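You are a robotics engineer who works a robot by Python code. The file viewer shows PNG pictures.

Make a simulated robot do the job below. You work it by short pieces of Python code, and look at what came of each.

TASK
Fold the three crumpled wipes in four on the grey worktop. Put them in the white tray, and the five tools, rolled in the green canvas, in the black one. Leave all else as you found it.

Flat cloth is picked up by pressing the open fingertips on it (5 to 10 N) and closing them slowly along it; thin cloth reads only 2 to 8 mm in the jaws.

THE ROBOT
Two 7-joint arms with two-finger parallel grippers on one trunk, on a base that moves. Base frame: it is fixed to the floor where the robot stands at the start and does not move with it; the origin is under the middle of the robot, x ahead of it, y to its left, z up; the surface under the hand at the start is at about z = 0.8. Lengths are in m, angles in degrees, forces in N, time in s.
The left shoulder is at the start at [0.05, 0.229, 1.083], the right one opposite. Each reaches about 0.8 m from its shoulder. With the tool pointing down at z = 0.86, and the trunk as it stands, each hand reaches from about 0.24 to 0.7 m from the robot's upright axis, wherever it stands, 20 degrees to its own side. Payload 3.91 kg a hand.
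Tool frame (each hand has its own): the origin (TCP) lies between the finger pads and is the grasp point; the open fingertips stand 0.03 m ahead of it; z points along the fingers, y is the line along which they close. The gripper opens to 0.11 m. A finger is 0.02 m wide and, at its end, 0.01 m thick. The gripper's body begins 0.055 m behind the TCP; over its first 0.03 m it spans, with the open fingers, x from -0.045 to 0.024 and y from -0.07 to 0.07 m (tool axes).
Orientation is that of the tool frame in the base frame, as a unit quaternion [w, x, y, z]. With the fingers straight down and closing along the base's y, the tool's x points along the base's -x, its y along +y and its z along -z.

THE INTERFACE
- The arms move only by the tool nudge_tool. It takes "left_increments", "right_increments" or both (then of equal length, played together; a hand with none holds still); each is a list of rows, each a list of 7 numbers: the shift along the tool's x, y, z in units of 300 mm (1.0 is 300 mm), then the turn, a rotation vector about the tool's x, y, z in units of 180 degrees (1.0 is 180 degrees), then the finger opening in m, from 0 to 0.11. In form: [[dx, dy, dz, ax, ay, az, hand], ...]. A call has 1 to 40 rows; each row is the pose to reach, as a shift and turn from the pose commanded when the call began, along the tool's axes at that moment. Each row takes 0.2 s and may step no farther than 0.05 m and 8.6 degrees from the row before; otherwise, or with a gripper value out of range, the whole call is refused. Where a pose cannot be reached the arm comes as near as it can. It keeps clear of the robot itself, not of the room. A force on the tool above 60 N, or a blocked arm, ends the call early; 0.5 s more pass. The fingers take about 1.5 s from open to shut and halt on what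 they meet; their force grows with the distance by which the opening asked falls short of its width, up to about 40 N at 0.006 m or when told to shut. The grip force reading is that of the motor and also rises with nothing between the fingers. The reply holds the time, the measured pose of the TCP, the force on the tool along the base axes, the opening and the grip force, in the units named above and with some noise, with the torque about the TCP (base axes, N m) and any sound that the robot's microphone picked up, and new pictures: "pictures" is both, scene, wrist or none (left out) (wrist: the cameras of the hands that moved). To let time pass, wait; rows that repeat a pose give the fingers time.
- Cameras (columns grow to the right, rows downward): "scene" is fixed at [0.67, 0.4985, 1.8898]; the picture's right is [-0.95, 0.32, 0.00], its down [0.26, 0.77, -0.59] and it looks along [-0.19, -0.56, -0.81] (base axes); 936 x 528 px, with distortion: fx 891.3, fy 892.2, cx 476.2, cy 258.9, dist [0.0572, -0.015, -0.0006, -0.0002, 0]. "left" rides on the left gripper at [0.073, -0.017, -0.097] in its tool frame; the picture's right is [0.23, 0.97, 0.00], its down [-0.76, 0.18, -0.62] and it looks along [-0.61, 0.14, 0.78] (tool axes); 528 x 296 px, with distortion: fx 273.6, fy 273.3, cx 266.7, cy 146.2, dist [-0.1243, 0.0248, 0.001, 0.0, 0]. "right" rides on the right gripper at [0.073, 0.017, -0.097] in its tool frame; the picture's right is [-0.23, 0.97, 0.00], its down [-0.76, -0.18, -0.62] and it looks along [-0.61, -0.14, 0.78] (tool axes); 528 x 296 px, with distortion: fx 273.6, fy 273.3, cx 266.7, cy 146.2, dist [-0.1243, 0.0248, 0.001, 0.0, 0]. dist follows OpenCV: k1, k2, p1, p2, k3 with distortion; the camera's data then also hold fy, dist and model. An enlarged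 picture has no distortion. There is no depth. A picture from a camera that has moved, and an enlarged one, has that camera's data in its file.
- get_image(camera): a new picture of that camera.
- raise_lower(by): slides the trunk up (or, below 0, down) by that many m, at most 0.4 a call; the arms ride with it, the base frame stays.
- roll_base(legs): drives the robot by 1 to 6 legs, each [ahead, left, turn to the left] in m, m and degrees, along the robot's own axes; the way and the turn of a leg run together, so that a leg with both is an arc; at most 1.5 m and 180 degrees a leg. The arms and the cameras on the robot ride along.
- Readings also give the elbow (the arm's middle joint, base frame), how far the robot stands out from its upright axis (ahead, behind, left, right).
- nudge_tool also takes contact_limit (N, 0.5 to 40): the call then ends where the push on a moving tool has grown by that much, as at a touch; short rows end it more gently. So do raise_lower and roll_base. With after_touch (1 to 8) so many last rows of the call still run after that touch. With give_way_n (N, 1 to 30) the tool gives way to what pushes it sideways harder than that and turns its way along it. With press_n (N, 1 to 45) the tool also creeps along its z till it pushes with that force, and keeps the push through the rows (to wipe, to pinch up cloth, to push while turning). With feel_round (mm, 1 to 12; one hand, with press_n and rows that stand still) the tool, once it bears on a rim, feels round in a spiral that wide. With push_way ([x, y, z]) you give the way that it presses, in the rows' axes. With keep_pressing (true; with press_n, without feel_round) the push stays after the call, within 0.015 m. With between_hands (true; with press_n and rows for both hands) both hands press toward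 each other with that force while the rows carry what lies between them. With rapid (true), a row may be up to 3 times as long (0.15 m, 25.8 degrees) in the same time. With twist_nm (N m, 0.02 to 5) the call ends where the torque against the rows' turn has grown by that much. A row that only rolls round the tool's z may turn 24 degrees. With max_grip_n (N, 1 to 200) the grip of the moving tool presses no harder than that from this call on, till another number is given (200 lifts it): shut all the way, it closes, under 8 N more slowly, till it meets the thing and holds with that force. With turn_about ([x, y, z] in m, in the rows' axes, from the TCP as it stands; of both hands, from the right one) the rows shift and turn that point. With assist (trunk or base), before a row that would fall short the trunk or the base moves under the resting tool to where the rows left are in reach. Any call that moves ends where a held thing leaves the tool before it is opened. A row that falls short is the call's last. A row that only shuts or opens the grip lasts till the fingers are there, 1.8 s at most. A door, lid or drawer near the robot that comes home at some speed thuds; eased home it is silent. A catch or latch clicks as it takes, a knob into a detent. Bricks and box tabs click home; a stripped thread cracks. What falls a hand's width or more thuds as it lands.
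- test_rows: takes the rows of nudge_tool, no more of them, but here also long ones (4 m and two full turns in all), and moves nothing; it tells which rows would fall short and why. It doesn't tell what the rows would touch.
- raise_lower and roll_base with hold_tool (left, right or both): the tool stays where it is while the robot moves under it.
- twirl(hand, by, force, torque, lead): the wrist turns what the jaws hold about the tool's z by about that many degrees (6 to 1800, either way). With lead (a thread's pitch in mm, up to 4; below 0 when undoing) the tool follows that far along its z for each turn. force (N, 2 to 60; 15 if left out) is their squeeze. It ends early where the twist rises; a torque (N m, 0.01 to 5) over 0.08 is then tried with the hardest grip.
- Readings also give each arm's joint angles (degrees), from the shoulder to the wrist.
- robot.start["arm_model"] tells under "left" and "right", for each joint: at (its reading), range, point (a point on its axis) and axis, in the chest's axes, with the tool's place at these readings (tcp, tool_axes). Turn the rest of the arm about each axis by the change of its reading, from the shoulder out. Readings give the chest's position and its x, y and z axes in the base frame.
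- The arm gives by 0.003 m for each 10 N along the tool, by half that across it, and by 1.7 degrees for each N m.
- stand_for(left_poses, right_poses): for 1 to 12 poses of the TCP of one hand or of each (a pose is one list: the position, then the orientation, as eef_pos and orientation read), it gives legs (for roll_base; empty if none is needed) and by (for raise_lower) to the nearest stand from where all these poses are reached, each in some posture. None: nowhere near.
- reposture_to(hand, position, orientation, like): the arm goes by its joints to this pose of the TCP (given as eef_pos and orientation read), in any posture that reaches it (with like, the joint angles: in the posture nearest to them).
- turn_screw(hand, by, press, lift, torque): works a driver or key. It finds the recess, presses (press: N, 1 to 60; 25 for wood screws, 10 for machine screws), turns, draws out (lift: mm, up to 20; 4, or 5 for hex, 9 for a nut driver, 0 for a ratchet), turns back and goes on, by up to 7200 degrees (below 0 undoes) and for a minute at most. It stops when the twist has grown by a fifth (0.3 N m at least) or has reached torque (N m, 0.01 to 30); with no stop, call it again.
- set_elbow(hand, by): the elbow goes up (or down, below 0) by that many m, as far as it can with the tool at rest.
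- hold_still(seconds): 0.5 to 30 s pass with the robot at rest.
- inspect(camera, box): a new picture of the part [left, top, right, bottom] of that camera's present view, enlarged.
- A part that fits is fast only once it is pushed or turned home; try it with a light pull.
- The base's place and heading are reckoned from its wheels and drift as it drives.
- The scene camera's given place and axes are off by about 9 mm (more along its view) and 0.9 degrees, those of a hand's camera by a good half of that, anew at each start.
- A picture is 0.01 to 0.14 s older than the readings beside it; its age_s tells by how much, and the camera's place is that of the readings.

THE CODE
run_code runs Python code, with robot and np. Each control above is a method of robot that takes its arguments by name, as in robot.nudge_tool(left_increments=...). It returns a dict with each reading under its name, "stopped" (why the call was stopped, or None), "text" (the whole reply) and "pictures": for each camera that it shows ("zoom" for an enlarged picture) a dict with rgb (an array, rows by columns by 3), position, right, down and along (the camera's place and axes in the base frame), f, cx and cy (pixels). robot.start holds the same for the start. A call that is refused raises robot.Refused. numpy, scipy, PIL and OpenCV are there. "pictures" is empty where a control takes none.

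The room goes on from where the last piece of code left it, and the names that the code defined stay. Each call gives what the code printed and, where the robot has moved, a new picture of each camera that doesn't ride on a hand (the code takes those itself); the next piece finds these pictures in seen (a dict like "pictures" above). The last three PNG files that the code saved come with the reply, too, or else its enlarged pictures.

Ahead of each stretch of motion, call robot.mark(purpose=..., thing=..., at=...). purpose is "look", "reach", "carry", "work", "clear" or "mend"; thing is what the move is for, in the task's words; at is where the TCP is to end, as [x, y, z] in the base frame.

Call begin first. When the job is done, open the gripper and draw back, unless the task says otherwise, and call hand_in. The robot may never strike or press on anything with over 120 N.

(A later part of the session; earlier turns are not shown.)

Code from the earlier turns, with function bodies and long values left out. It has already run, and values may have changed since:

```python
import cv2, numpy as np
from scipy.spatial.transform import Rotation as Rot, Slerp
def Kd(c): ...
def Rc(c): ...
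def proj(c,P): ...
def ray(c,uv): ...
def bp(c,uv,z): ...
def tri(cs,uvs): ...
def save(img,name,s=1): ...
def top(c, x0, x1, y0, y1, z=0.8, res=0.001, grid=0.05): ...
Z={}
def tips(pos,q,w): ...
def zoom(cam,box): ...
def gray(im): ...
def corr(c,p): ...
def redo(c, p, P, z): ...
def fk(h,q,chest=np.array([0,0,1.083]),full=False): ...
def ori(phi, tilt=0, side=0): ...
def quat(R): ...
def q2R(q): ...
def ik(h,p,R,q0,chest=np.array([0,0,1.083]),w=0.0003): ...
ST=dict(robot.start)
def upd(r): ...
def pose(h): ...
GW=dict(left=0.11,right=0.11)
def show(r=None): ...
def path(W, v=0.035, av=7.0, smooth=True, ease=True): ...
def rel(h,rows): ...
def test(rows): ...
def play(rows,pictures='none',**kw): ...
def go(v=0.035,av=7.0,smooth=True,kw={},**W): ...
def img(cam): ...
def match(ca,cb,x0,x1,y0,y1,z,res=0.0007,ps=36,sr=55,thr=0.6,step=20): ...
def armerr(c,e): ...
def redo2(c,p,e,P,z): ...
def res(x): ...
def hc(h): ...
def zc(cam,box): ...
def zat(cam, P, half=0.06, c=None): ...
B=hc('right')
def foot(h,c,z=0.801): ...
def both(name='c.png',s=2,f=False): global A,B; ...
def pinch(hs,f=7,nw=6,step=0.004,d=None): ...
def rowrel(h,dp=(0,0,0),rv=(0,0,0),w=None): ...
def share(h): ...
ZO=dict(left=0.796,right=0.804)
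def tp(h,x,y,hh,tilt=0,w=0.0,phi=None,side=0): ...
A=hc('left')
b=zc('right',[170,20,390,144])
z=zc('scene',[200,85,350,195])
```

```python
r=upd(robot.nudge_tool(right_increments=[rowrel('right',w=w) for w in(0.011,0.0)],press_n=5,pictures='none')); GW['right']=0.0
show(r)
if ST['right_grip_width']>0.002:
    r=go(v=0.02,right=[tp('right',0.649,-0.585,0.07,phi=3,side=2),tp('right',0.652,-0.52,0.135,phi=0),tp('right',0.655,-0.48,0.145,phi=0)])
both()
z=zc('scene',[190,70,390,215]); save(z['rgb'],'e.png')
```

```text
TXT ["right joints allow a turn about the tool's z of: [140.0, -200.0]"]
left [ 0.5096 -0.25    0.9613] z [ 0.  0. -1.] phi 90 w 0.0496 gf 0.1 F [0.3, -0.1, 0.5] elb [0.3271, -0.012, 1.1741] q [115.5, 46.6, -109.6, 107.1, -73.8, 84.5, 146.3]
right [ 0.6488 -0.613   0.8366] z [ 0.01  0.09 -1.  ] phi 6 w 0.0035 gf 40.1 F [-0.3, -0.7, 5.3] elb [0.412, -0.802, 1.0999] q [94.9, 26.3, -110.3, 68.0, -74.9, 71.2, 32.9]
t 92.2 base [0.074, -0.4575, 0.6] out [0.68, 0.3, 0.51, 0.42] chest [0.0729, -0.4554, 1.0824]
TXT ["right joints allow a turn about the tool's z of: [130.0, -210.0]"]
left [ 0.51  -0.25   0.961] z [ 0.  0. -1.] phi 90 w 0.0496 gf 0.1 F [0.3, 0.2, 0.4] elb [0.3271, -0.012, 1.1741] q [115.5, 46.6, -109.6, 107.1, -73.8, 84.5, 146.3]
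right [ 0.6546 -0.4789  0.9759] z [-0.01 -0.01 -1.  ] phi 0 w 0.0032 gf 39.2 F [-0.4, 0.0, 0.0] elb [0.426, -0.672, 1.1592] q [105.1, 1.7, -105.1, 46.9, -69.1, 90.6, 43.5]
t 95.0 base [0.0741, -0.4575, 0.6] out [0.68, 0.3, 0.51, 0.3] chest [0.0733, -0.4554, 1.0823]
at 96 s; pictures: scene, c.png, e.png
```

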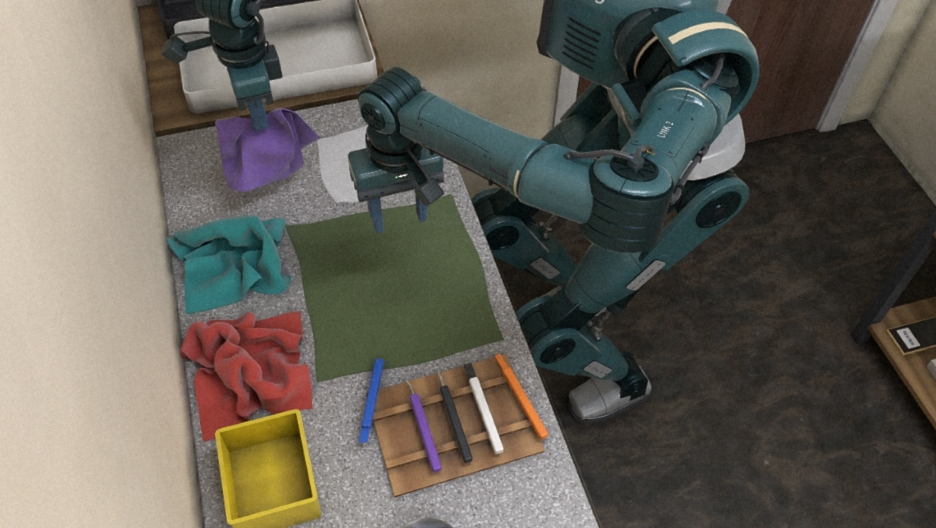

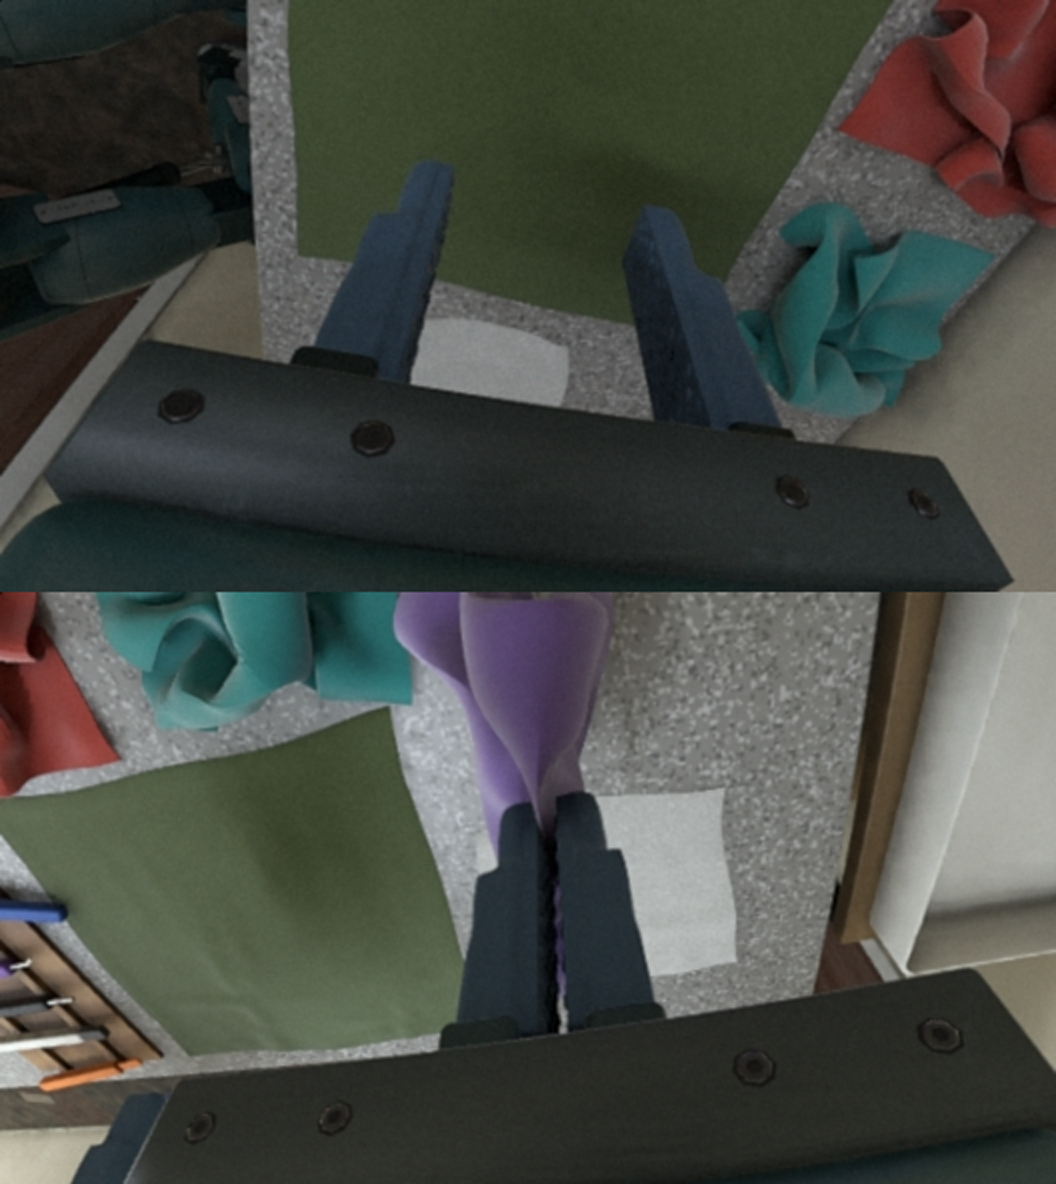

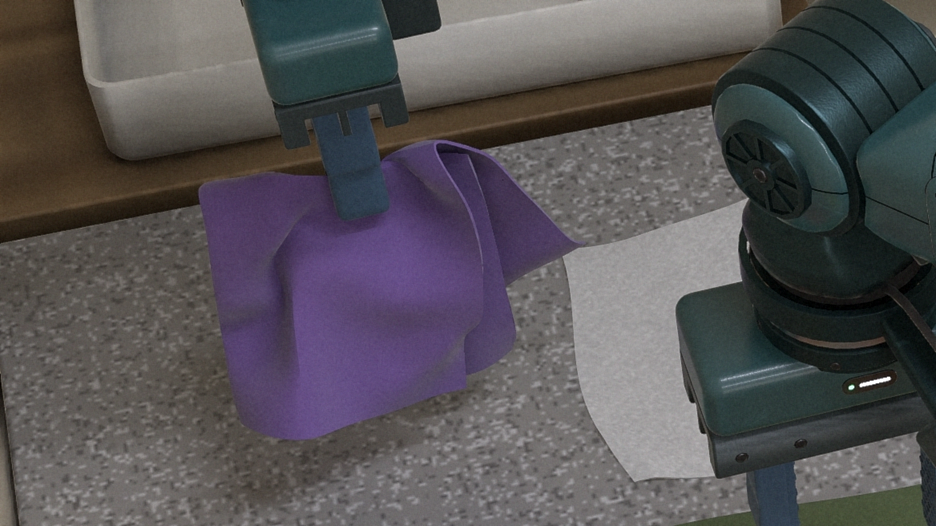

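```python
def onplane(c,uv,ax,val):
    v=ray(c,uv); p=c['position']; t=(val-p[ax])/v[:,ax]; return p+v*t[:,None]
for yy in(-0.48,-0.465,-0.45): print(yy,onplane(z,[[467,390],[300,438],[240,425],[200,187],[437,143],[360,217]],1,yy).round(3).tolist())
print(tri([z,B],[[240,425],[197,17]]))
```

```text
-0.48 [[0.625, -0.48, 0.813], [0.698, -0.48, 0.807], [0.72, -0.48, 0.824], [0.708, -0.48, 0.96], [0.615, -0.48, 0.957], [0.651, -0.48, 0.926]]
-0.465 [[0.625, -0.465, 0.829], [0.697, -0.465, 0.824], [0.719, -0.465, 0.84], [0.707, -0.465, 0.974], [0.616, -0.465, 0.971], [0.651, -0.465, 0.941]]
-0.45 [[0.626, -0.45, 0.845], [0.697, -0.45, 0.84], [0.719, -0.45, 0.856], [0.706, -0.45, 0.988], [0.616, -0.45, 0.985], [0.651, -0.45, 0.955]]
(array([ 0.7099, -0.4349,  0.8744]), [array([18.2, -8.2]), array([ -5.5, -11.1])])
at 96 s; pictures: none, as the robot has not moved
```

```python
robot.mark(purpose='mend',thing='purple wipe',at=[0.675,-0.465,0.845])
W=dict(right=[tp('right',0.672,-0.58,0.14,phi=0),tp('right',0.675,-0.612,0.125,phi=0)])
r=play(path(W,v=0.025))
W=dict(right=[tp('right',0.675,-0.598,0.109,phi=0),tp('right',0.675,-0.55,0.092,phi=0,side=-3),tp('right',0.675,-0.505,0.054,phi=0,side=-9),tp('right',0.675,-0.468,0.014,phi=0,side=-15)])
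rows=path(W,v=0.012,av=5); print(test(rows)); r=play(rows); show(r)
B=hc('right'); save(B['rgb'],'c.png',2)
z=zc('scene',[190,90,370,225]); save(z['rgb'],'e.png')
```

```text
right hand would fall short: row 17, 18 (row 17: joint 2, 4 at its end (1 is at the shoulder); short by 0.005 m and 0.0 degrees; no clear posture reaches the last pose from here; it does with the base 0.1 m ahead and 0.0 to the left; it does with the tool turned by [21.0, -20.0, 6.0] degrees about the base axes; with assist the robot looks for a place from which the rows are in reach)
TXT ['right hand out of reach, approached as far as the arm can: row 17 (row 17: joint 2, 4 at its end (1 is at the shoulder); short by 0.005 m and 0.0 degrees)', "right joints allow a turn about the tool's z of: [140.0, -200.0]"]
left [ 0.5098 -0.2502  0.9616] z [ 0.  0. -1.] phi 90 w 0.0496 gf 0.1 F [-0.1, 0.1, 0.5] elb [0.328, -0.0121, 1.1759] q [115.2, 46.6, -109.7, 107.2, -74.2, 84.2, 146.4]
right [ 0.6738 -0.4664  0.8532] z [ 0.   -0.24 -0.97] phi -0 w 0.0032 gf 39.8 F [-0.3, -0.4, 0.1] elb [0.399, -0.5411, 1.055] q [85.9, -23.9, -123.6, 3.0, -70.8, 91.1, 27.6]
t 102.1 base [0.0741, -0.4575, 0.6] out [0.7, 0.3, 0.51, 0.3] chest [0.0732, -0.4557, 1.0862]
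at 102 s; pictures: scene, c.png, e.png
```

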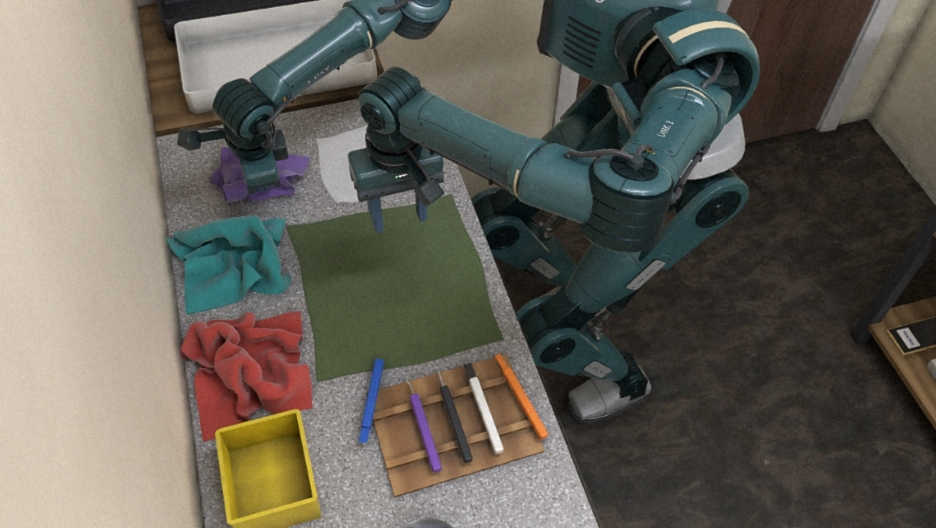

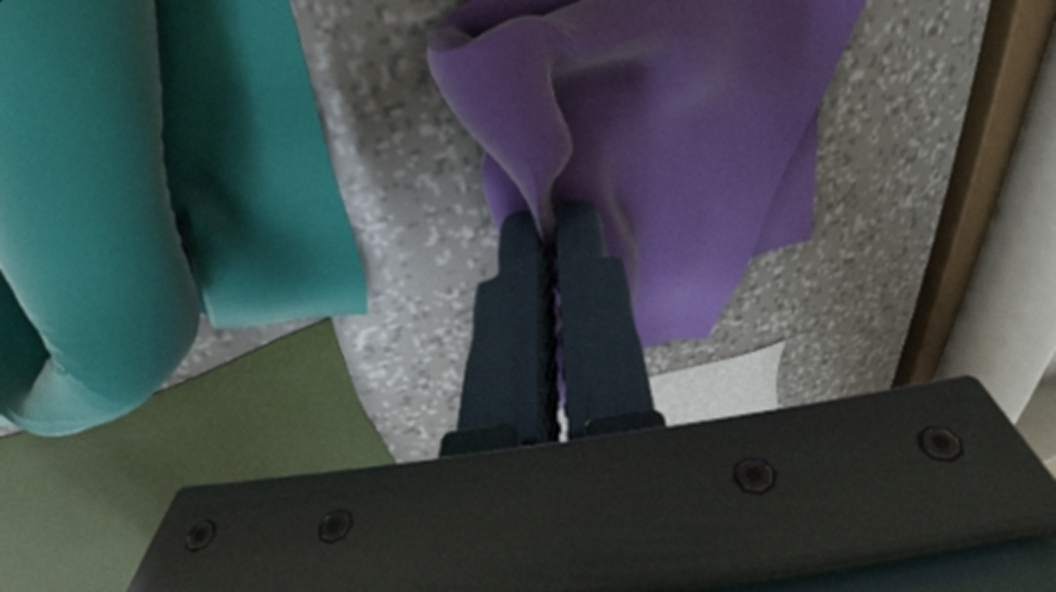

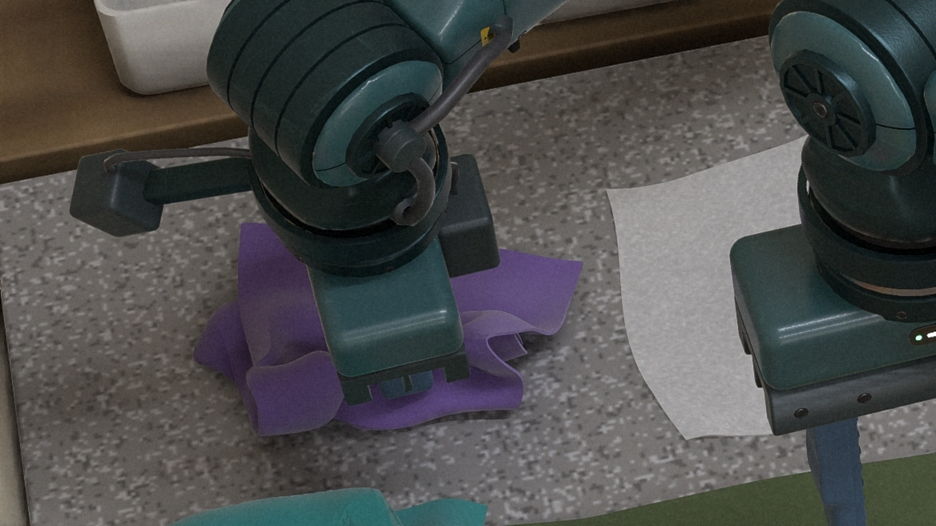

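```python
p,R=pose('right')
r=play(dict(right=[(p+[-0.002,-0.002,0.001],R,0.012),(p+[-0.004,-0.004,0.004],R,0.03)]))
r=go(v=0.025,right=[tp('right',0.665,-0.49,0.06,phi=0,side=-8,w=0.045),tp('right',0.66,-0.56,0.13,phi=0,w=0.06)])
B=hc('right'); save(B['rgb'],'c.png',2)
z=zc('scene',[190,115,340,225]); save(z['rgb'],'e.png')
save(top(z,0.55,0.80,-0.65,-0.40,0.802,0.0004),'t.png')
```

```text
TXT ["right joints allow a turn about the tool's z of: [140.0, -210.0]"]
left [ 0.5099 -0.25    0.9609] z [ 0.  0. -1.] phi 90 w 0.0496 gf 0.0 F [0.0, 0.6, 0.2] elb [0.328, -0.0121, 1.1759] q [115.1, 46.6, -109.8, 107.3, -74.2, 84.0, 146.4]
right [ 0.6608 -0.5603  0.9638] z [-0.  0. -1.] phi 0 w 0.0597 gf 0.0 F [-0.4, -0.1, 0.0] elb [0.418, -0.7369, 1.174] q [108.0, 13.6, -112.9, 57.3, -65.1, 84.7, 39.3]
t 104.9 base [0.074, -0.4575, 0.6] out [0.69, 0.3, 0.51, 0.36] chest [0.0733, -0.4554, 1.0865]
at 105 s; pictures: scene, c.png, e.png, t.png
```

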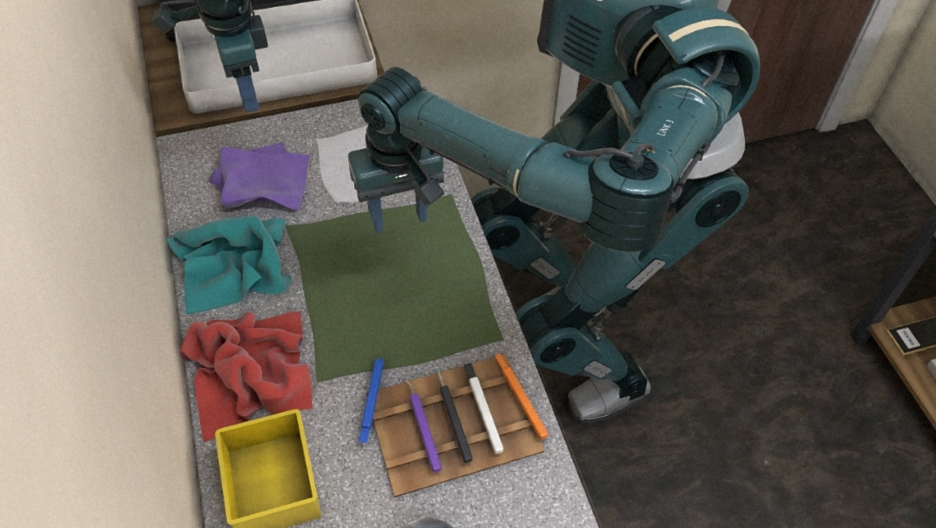

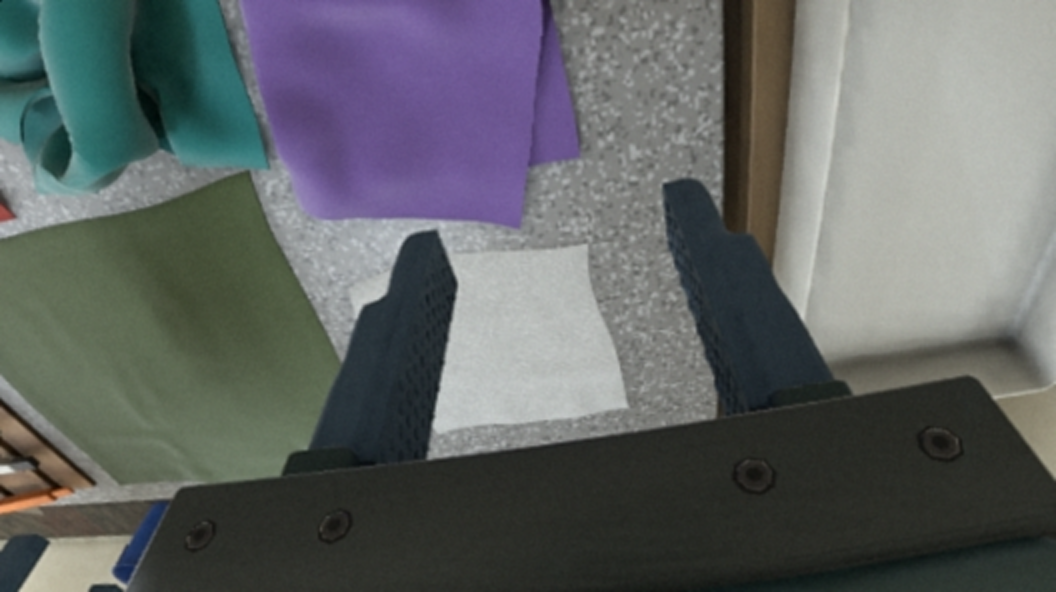

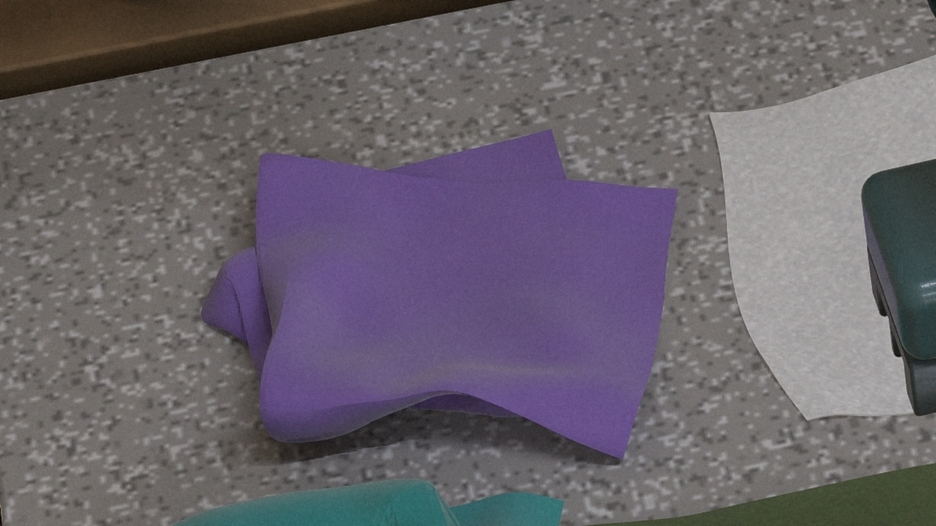

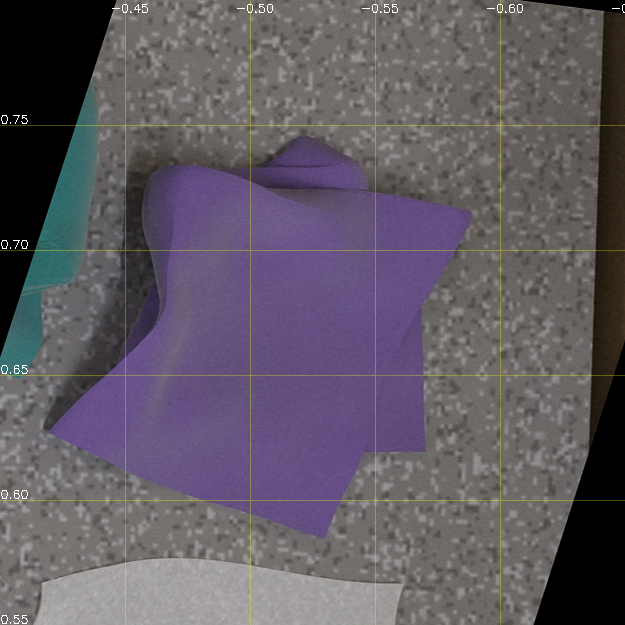

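```python
def enh(im,g=2.5):
    f=im.astype(np.float32); bl=cv2.GaussianBlur(f,(0,0),1.5); big=cv2.GaussianBlur(f,(0,0),40)
    return np.clip((bl-big)*g+big*1.2,0,255).astype(np.uint8)
b=zc('right',[130,0,330,125]); save(enh(b['rgb']),'c.png',2)
save(np.hstack([enh(top(c,0.56,0.72,-0.60,-0.42,zz,0.0003,0.02)) for c,zz in((b,0.806),(z,0.802))]),'t.png')
```

```text
at 105 s; pictures: c.png, t.png
```

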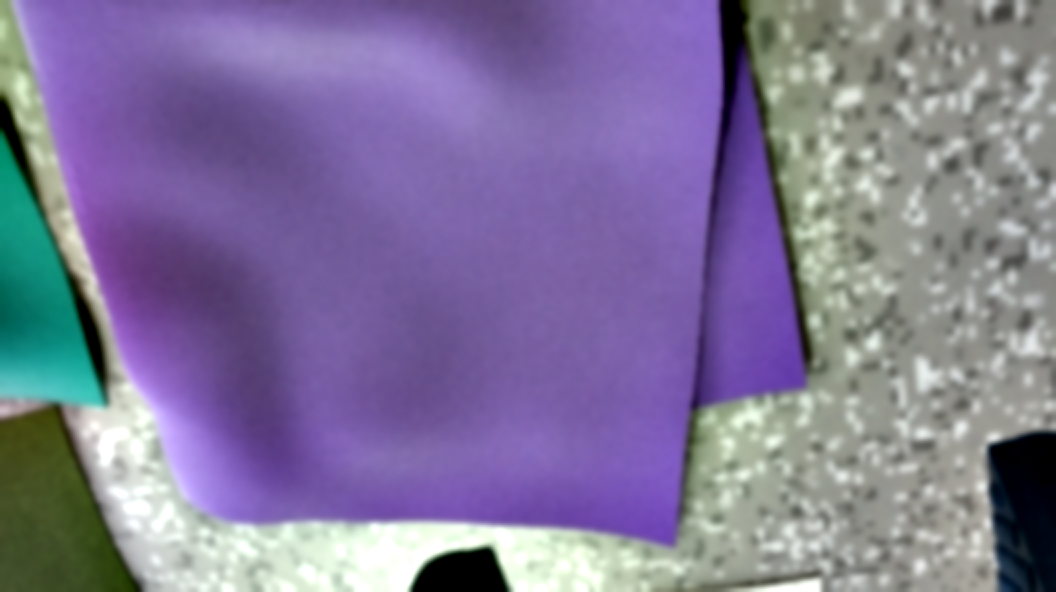

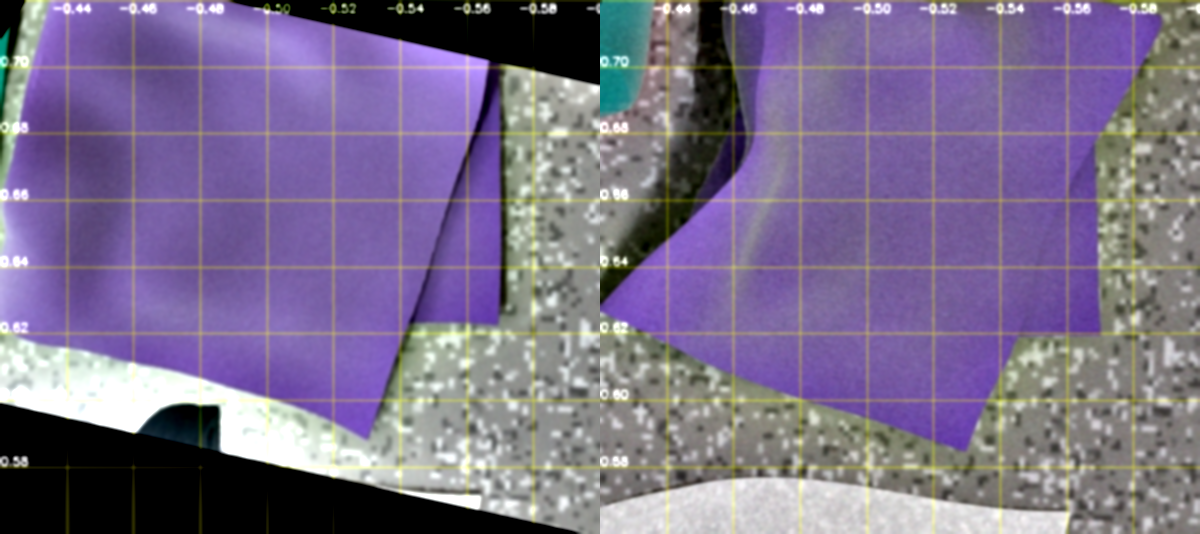

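```python
def ori2(phi,az,t):
    # tool down with camera at azimuth phi, fingers leaning by t degrees toward azimuth az
    a=np.radians(az); ax=np.array([np.sin(a),-np.cos(a),0]); return Rot.from_rotvec(ax*np.radians(t)).as_matrix()@ori(phi)
def tq(h,x,y,hh,phi,az=0,t=0,w=0.0):
    R=ori2(phi,az,t); return (np.array([x,y,ZO[h]+hh])-0.03*R[:,2],R,w)
print(ori2(0,0,20)[:,2],ori2(0,90,20)[:,2])
robot.mark(purpose='mend',thing='purple wipe',at=[0.614,-0.527,0.836])
r=go(v=0.025,av=8,right=[tq('right',0.625,-0.535,0.06,-90,-18,2,0.04),tq('right',0.615,-0.5275,0.009,-108,-18,2.5,0.035)])
r=upd(robot.nudge_tool(right_increments=[rowrel('right')]*7,press_n=9,pictures='none'))
print(ST['t'],ST['right_wrist_force'],ST['right_ft_torque'],share('right'),pose('right')[0])
b=zc('right',[170,50,370,162]); save(np.clip(b['rgb']*1.3,0,255).astype(np.uint8),'c.png',1.8)
```

```text
[ 0.342   0.     -0.9397] [ 0.      0.342  -0.9397]
TXT ["right joints allow a turn about the tool's z of: [20.0, -330.0]"]
left [ 0.5099 -0.2501  0.961 ] z [ 0.  0. -1.] phi 90 w 0.0496 gf 0.0 F [-0.1, -0.1, 0.1] elb [0.328, -0.0121, 1.1759] q [115.1, 46.6, -109.8, 107.3, -74.3, 84.0, 146.4]
right [ 0.6139 -0.5273  0.8431] z [ 0.04 -0.02 -1.  ] phi -108 w 0.0348 gf 0.0 F [-0.4, -0.1, 0.2] elb [0.422, -0.717, 1.1722] q [108.6, 9.4, -132.2, 74.7, -61.0, 59.5, 159.8]
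t 108.4 base [0.074, -0.4575, 0.6] out [0.6, 0.3, 0.51, 0.34] chest [0.0733, -0.4554, 1.0866]
110.0 [-1.4, -0.2, 8.6] [0.01, -0.05, 0.0] [0.0107 0.0019] [ 0.614  -0.5271  0.8353]
at 110 s; pictures: scene, c.png
```

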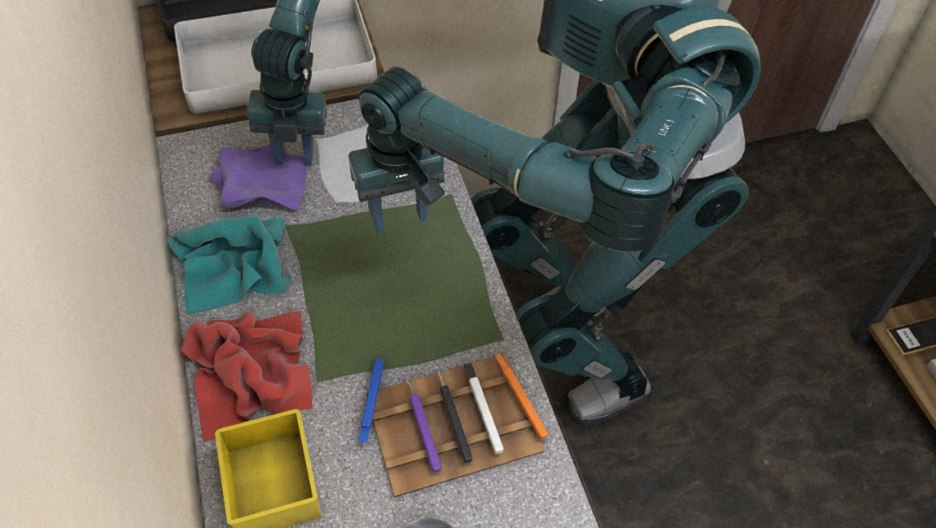

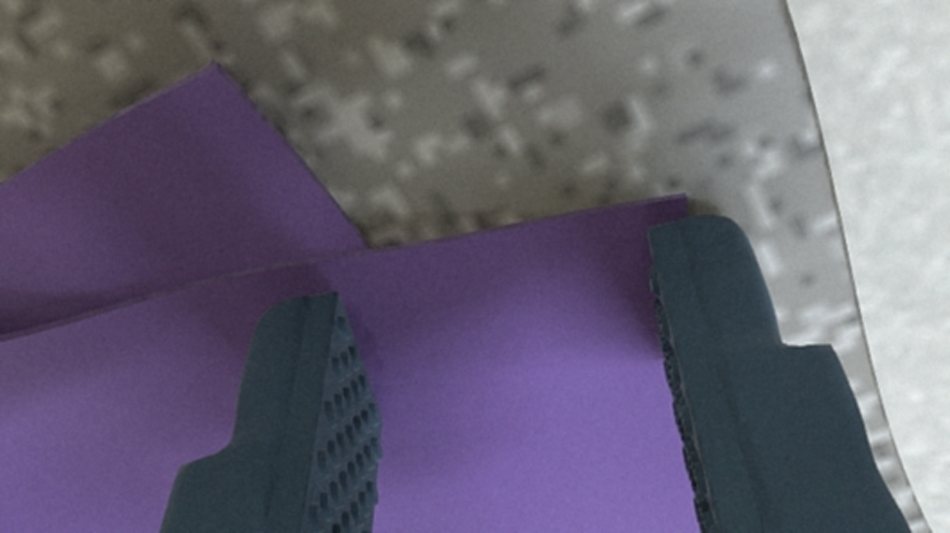

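```python
u=np.array([0.951,-0.309,0])
rows=[rowrel('right',dp=u*(0.035-w)/2,w=w) for w in(0.031,0.027,0.023,0.019,0.015)]
r=upd(robot.nudge_tool(right_increments=rows,press_n=10,pictures='none')); GW['right']=0.015
print(ST['t'],ST['right_wrist_force'],ST['right_ft_torque'],share('right'),pose('right')[0],ST['right_grip_width'])
b=zc('right',[170,50,370,162]); save(np.clip(b['rgb']*1.3,0,255).astype(np.uint8),'c.png',1.8)
```

```text
111.4 [-2.6, -0.3, 12.2] [0.02, -0.02, 0.01] [0.008  0.0024] [ 0.6239 -0.5298  0.8359] 0.0145
at 112 s; pictures: scene, c.png
```

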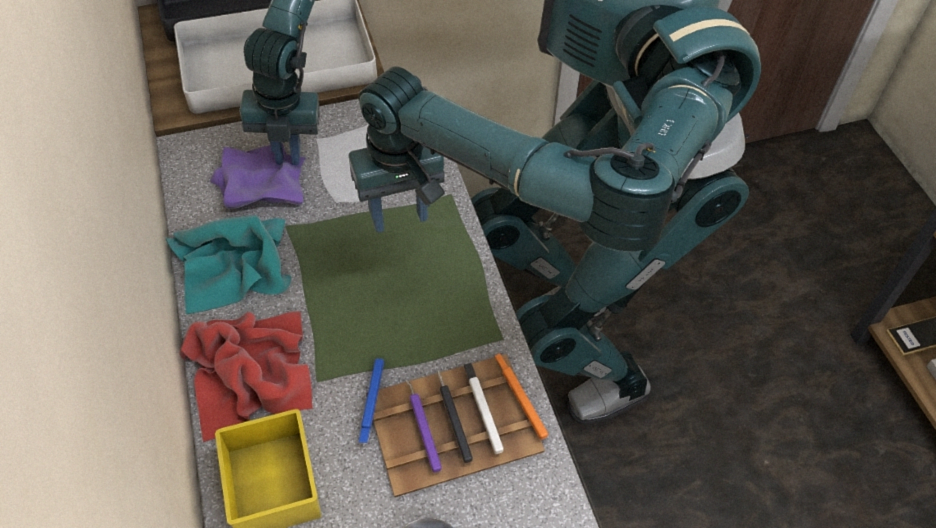

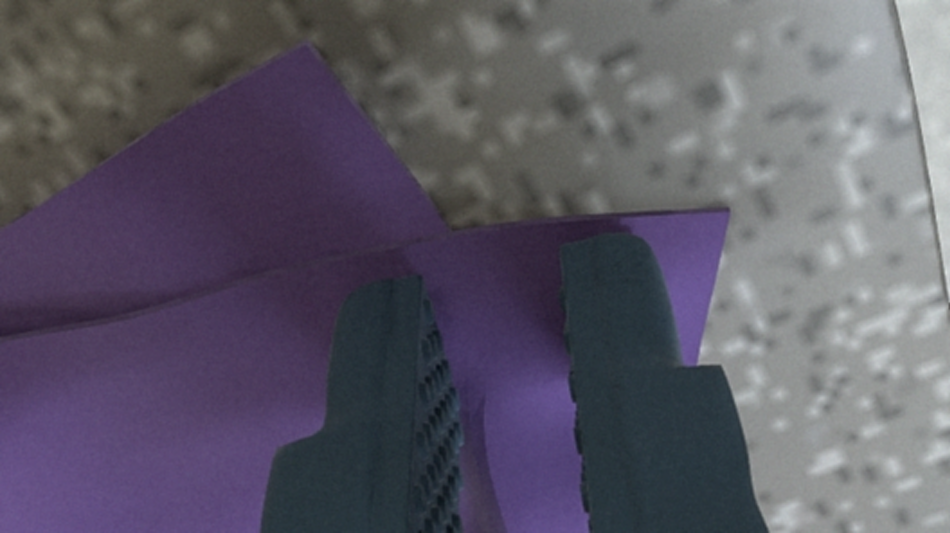

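```python
rows=[rowrel('right',dp=u*(0.015-w)/2,w=w) for w in(0.008,0.0,0.0)]
r=upd(robot.nudge_tool(right_increments=rows,press_n=9,pictures='none')); GW['right']=0.0
show(r)
b=zc('right',[170,50,370,162]); save(np.clip(b['rgb']*1.3,0,255).astype(np.uint8),'c.png',1.8)
z=zc('scene',[200,120,340,220]); save(z['rgb'],'e.png')
```

```text
TXT ["right joints allow a turn about the tool's z of: [20.0, -330.0]"]
left [ 0.5089 -0.2501  0.9614] z [ 0.  0. -1.] phi 90 w 0.0496 gf 0.1 F [0.2, -0.4, -0.2] elb [0.328, -0.0121, 1.1759] q [115.1, 46.6, -109.8, 107.3, -74.3, 84.0, 146.4]
right [ 0.6305 -0.5319  0.836 ] z [ 0.04 -0.01 -1.  ] phi -108 w 0.0026 gf 4.8 F [-2.3, 0.4, 9.1] elb [0.4259, -0.7151, 1.157] q [105.7, 8.9, -131.6, 69.1, -60.3, 60.6, 155.9]
t 112.4 base [0.074, -0.4575, 0.6] out [0.62, 0.3, 0.51, 0.33] chest [0.0724, -0.4554, 1.0866]
at 112 s; pictures: scene, c.png, e.png
```

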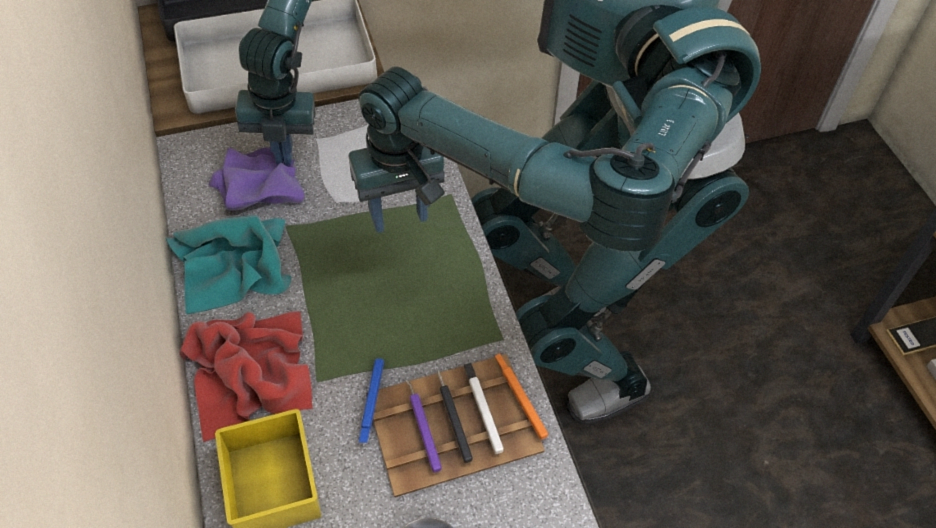

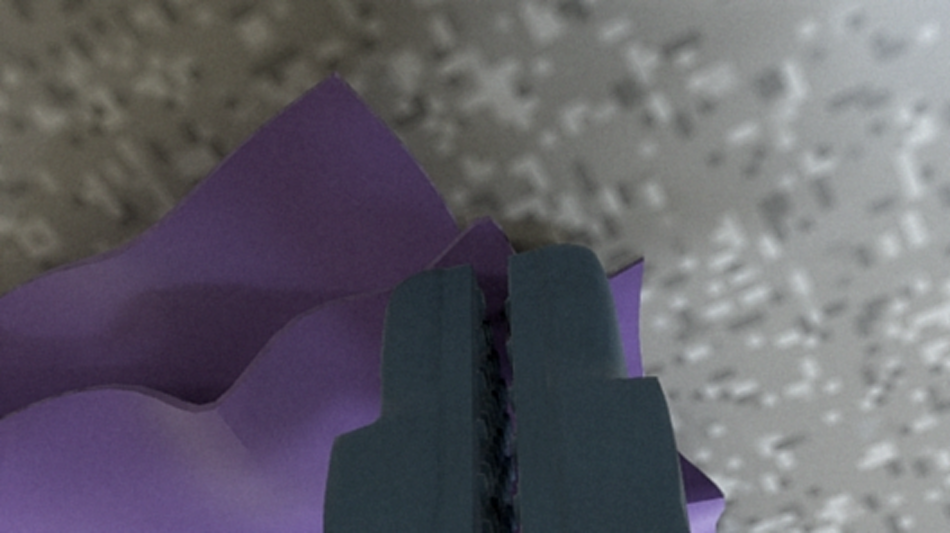

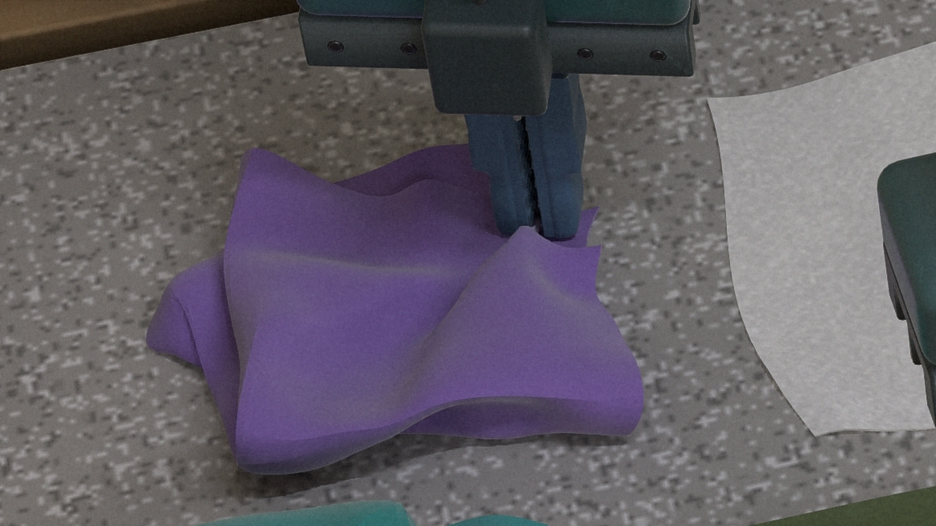

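```python
robot.mark(purpose='mend',thing='purple wipe',at=[0.64,-0.57,1.17])
W=dict(right=[tq('right',0.645,-0.535,0.06,-104),tq('right',0.655,-0.55,0.2,-95,0,4),tq('right',0.65,-0.57,0.345,-90,0,12)])
rows=path(W,v=0.022); print(test(rows)); r=play(rows); show(r)
both()
z=zc('scene',[130,0,450,240]); save(z['rgb'],'e.png')
```

```text
every row is in reach
TXT ["right joints allow a turn about the tool's z of: [50.0, -300.0]"]
left [ 0.5099 -0.2503  0.961 ] z [ 0.  0. -1.] phi 90 w 0.0496 gf 0.0 F [0.0, 0.3, -0.2] elb [0.328, -0.0121, 1.1759] q [115.1, 46.6, -109.8, 107.3, -74.3, 84.0, 146.4]
right [ 0.6442 -0.5692  1.1743] z [ 0.21 -0.01 -0.98] phi -90 w 0.0017 gf 40.2 F [-0.4, -0.1, 0.0] elb [0.3621, -0.7269, 1.283] q [131.3, 11.7, -117.0, 52.7, -55.7, 92.9, 125.0]
t 116.6 base [0.074, -0.4575, 0.6] out [0.62, 0.3, 0.51, 0.35] chest [0.0733, -0.4553, 1.0862]
at 119 s; pictures: scene, c.png, e.png
```

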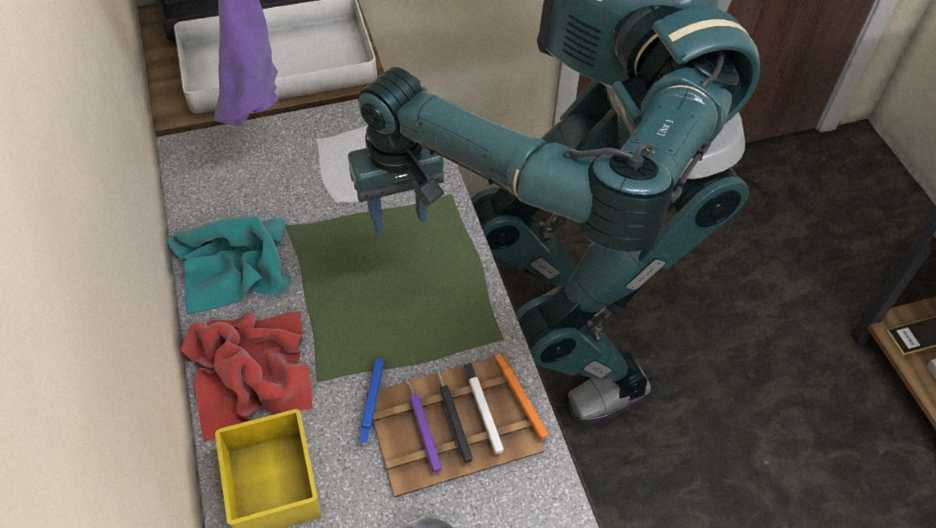

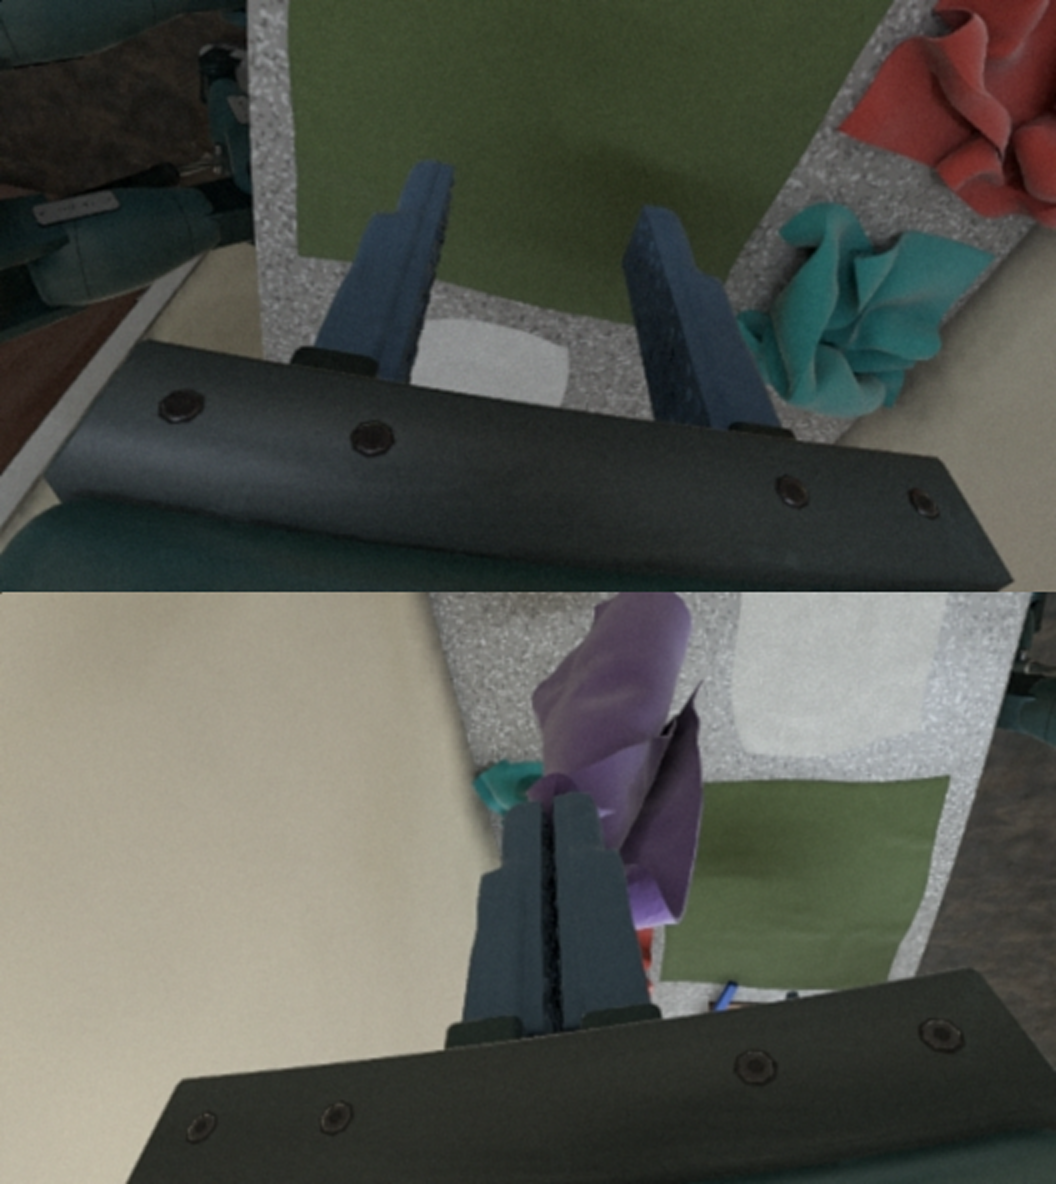

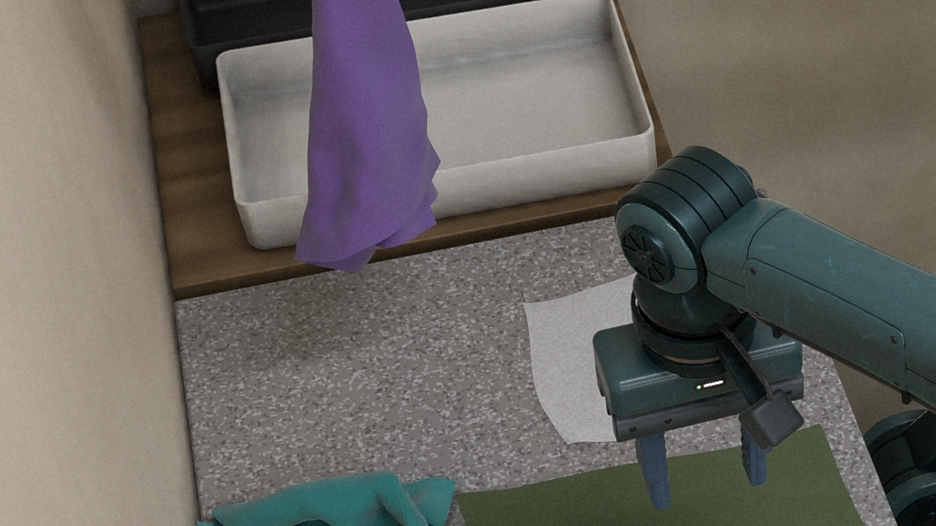

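```python
b=zc('right',[230,0,400,190]); save(np.clip(b['rgb']*1.3,0,255).astype(np.uint8),'c.png',2)
b2=zc('right',[270,0,390,90]); save(np.clip(b2['rgb']*1.3,0,255).astype(np.uint8),'d.png',2)
z=zc('scene',[170,10,330,135]); save(enh(z['rgb'],1.6),'e.png')
```

```text
at 121 s; pictures: c.png, d.png, e.png
```

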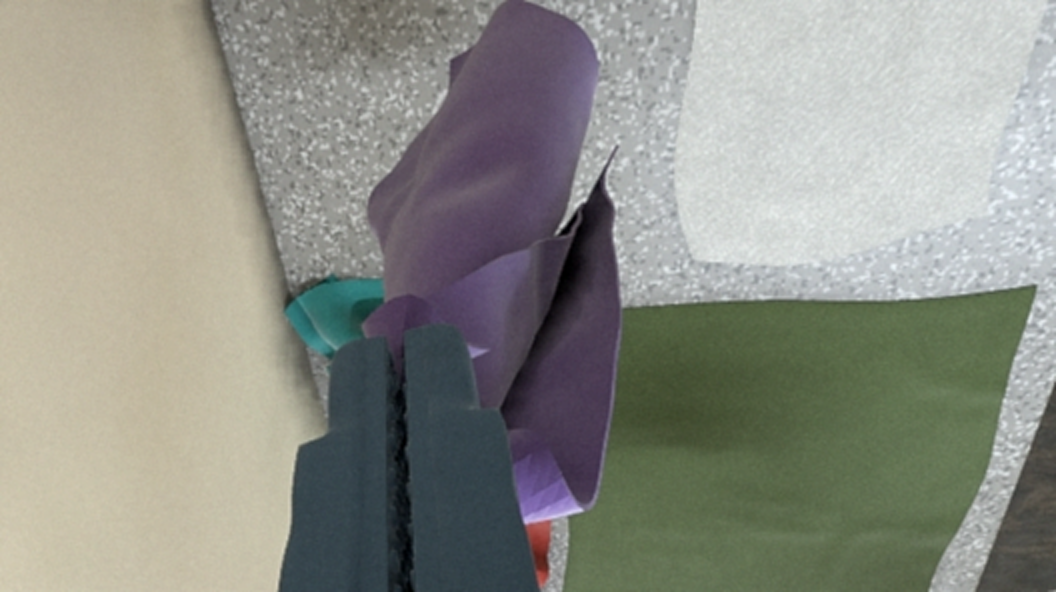

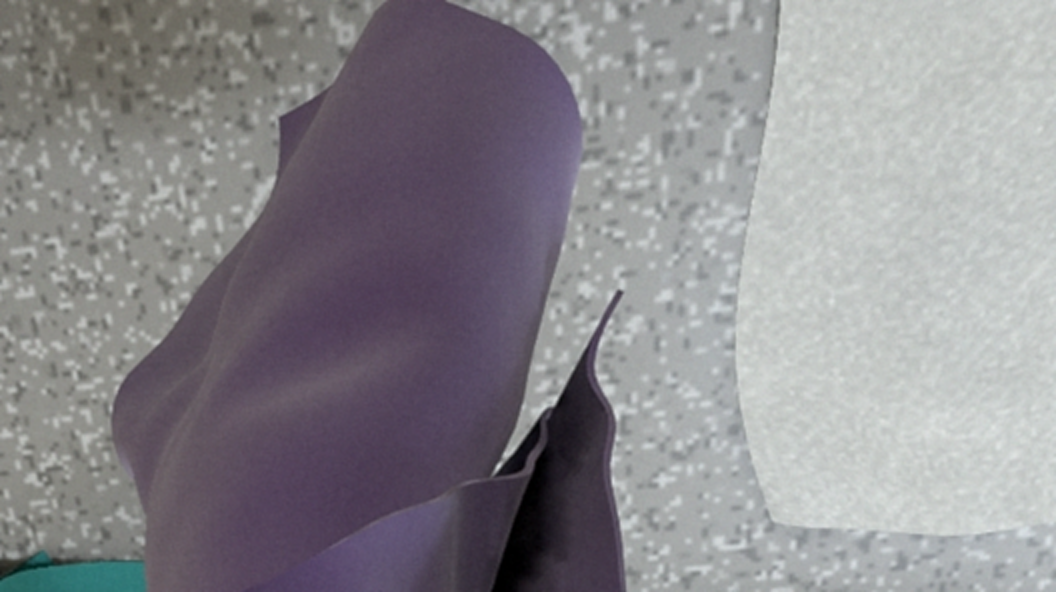

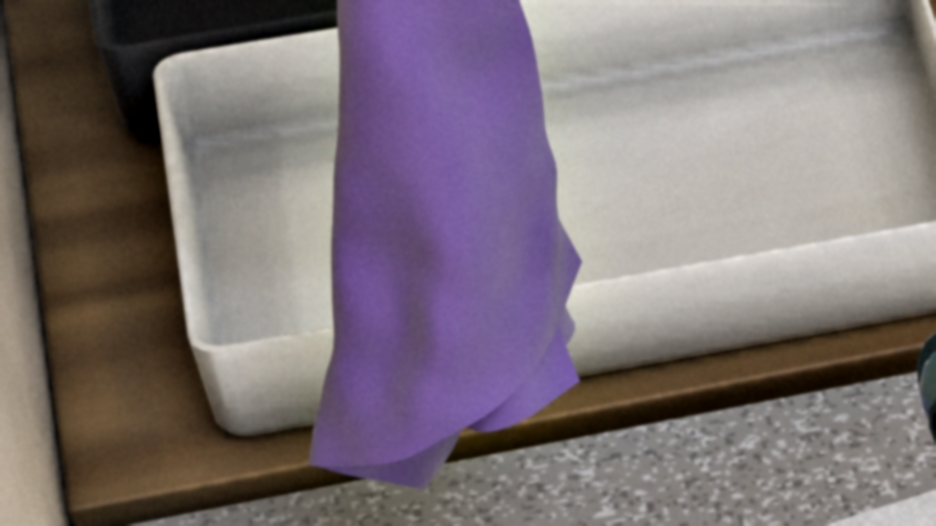

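```python
for ub in([311,145.5],[275,204],[140,58]):
    for us in([582,261],[574,330],[579,381],[427,489],[310,463]):
        X,e=tri([b2,z],[ub,us]); print(ub,us,X,e,round(np.linalg.norm(X-[0.65,-0.57,1.145]),3))
```

```text
[311, 145.5] [582, 261] [ 0.6081 -0.5451  0.968 ] [array([ 8. , -0.8]), array([-7.5,  1.5])] 0.184
[311, 145.5] [574, 330] [ 0.6121 -0.5374  0.9448] [array([-4.2,  0.5]), array([ 4.2, -0.8])] 0.206
[311, 145.5] [579, 381] [ 0.6132 -0.5312  0.9266] [array([-7.3,  0.8]), array([ 7.7, -1.6])] 0.225
[311, 145.5] [427, 489] [ 0.6436 -0.5219  0.9007] [array([-79.3,  12.7]), array([ 92.5, -21.1])] 0.249
[311, 145.5] [310, 463] [ 0.6619 -0.5271  0.9208] [array([-126.9,   24. ]), array([145.5, -34.5])] 0.229
[275, 204] [582, 261] [ 0.6149 -0.5308  0.9811] [array([25.6, -1.8]), array([-25.1,   3.8])] 0.172
[275, 204] [574, 330] [ 0.6194 -0.5221  0.9589] [array([13.7, -1. ]), array([-14.4,   2.3])] 0.195
[275, 204] [579, 381] [ 0.6209 -0.5151  0.9417] [array([10.7, -0.8]), array([-11.8,   1.9])] 0.213
[275, 204] [427, 489] [ 0.6514 -0.5049  0.9153] [array([-59.4,   7.3]), array([ 72.4, -13.1])] 0.239
[275, 204] [310, 463] [ 0.669  -0.5108  0.933 ] [array([-105.5,   16.1]), array([126.8, -23.9])] 0.221
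[140, 58] [582, 261] [ 0.6354 -0.5749  0.9514] [array([92.8, -3. ]), array([-92.8,  -1.3])] 0.194
[140, 58] [574, 330] [ 0.6419 -0.5695  0.9248] [array([80.6, -2.9]), array([-86.6,  -0.8])] 0.22
[140, 58] [579, 381] [ 0.6449 -0.5651  0.9046] [array([77.6, -2.7]), array([-87.5,  -0.6])] 0.241
[140, 58] [427, 489] [ 0.6801 -0.5606  0.8641] [array([ 6.6, -0.6]), array([-8.4,  0.2])] 0.283
[140, 58] [310, 463] [ 0.698  -0.5654  0.8795] [array([-39.2,   4.7]), array([49.3, -1.8])] 0.27
at 121 s; pictures: none, as the robot has not moved
```

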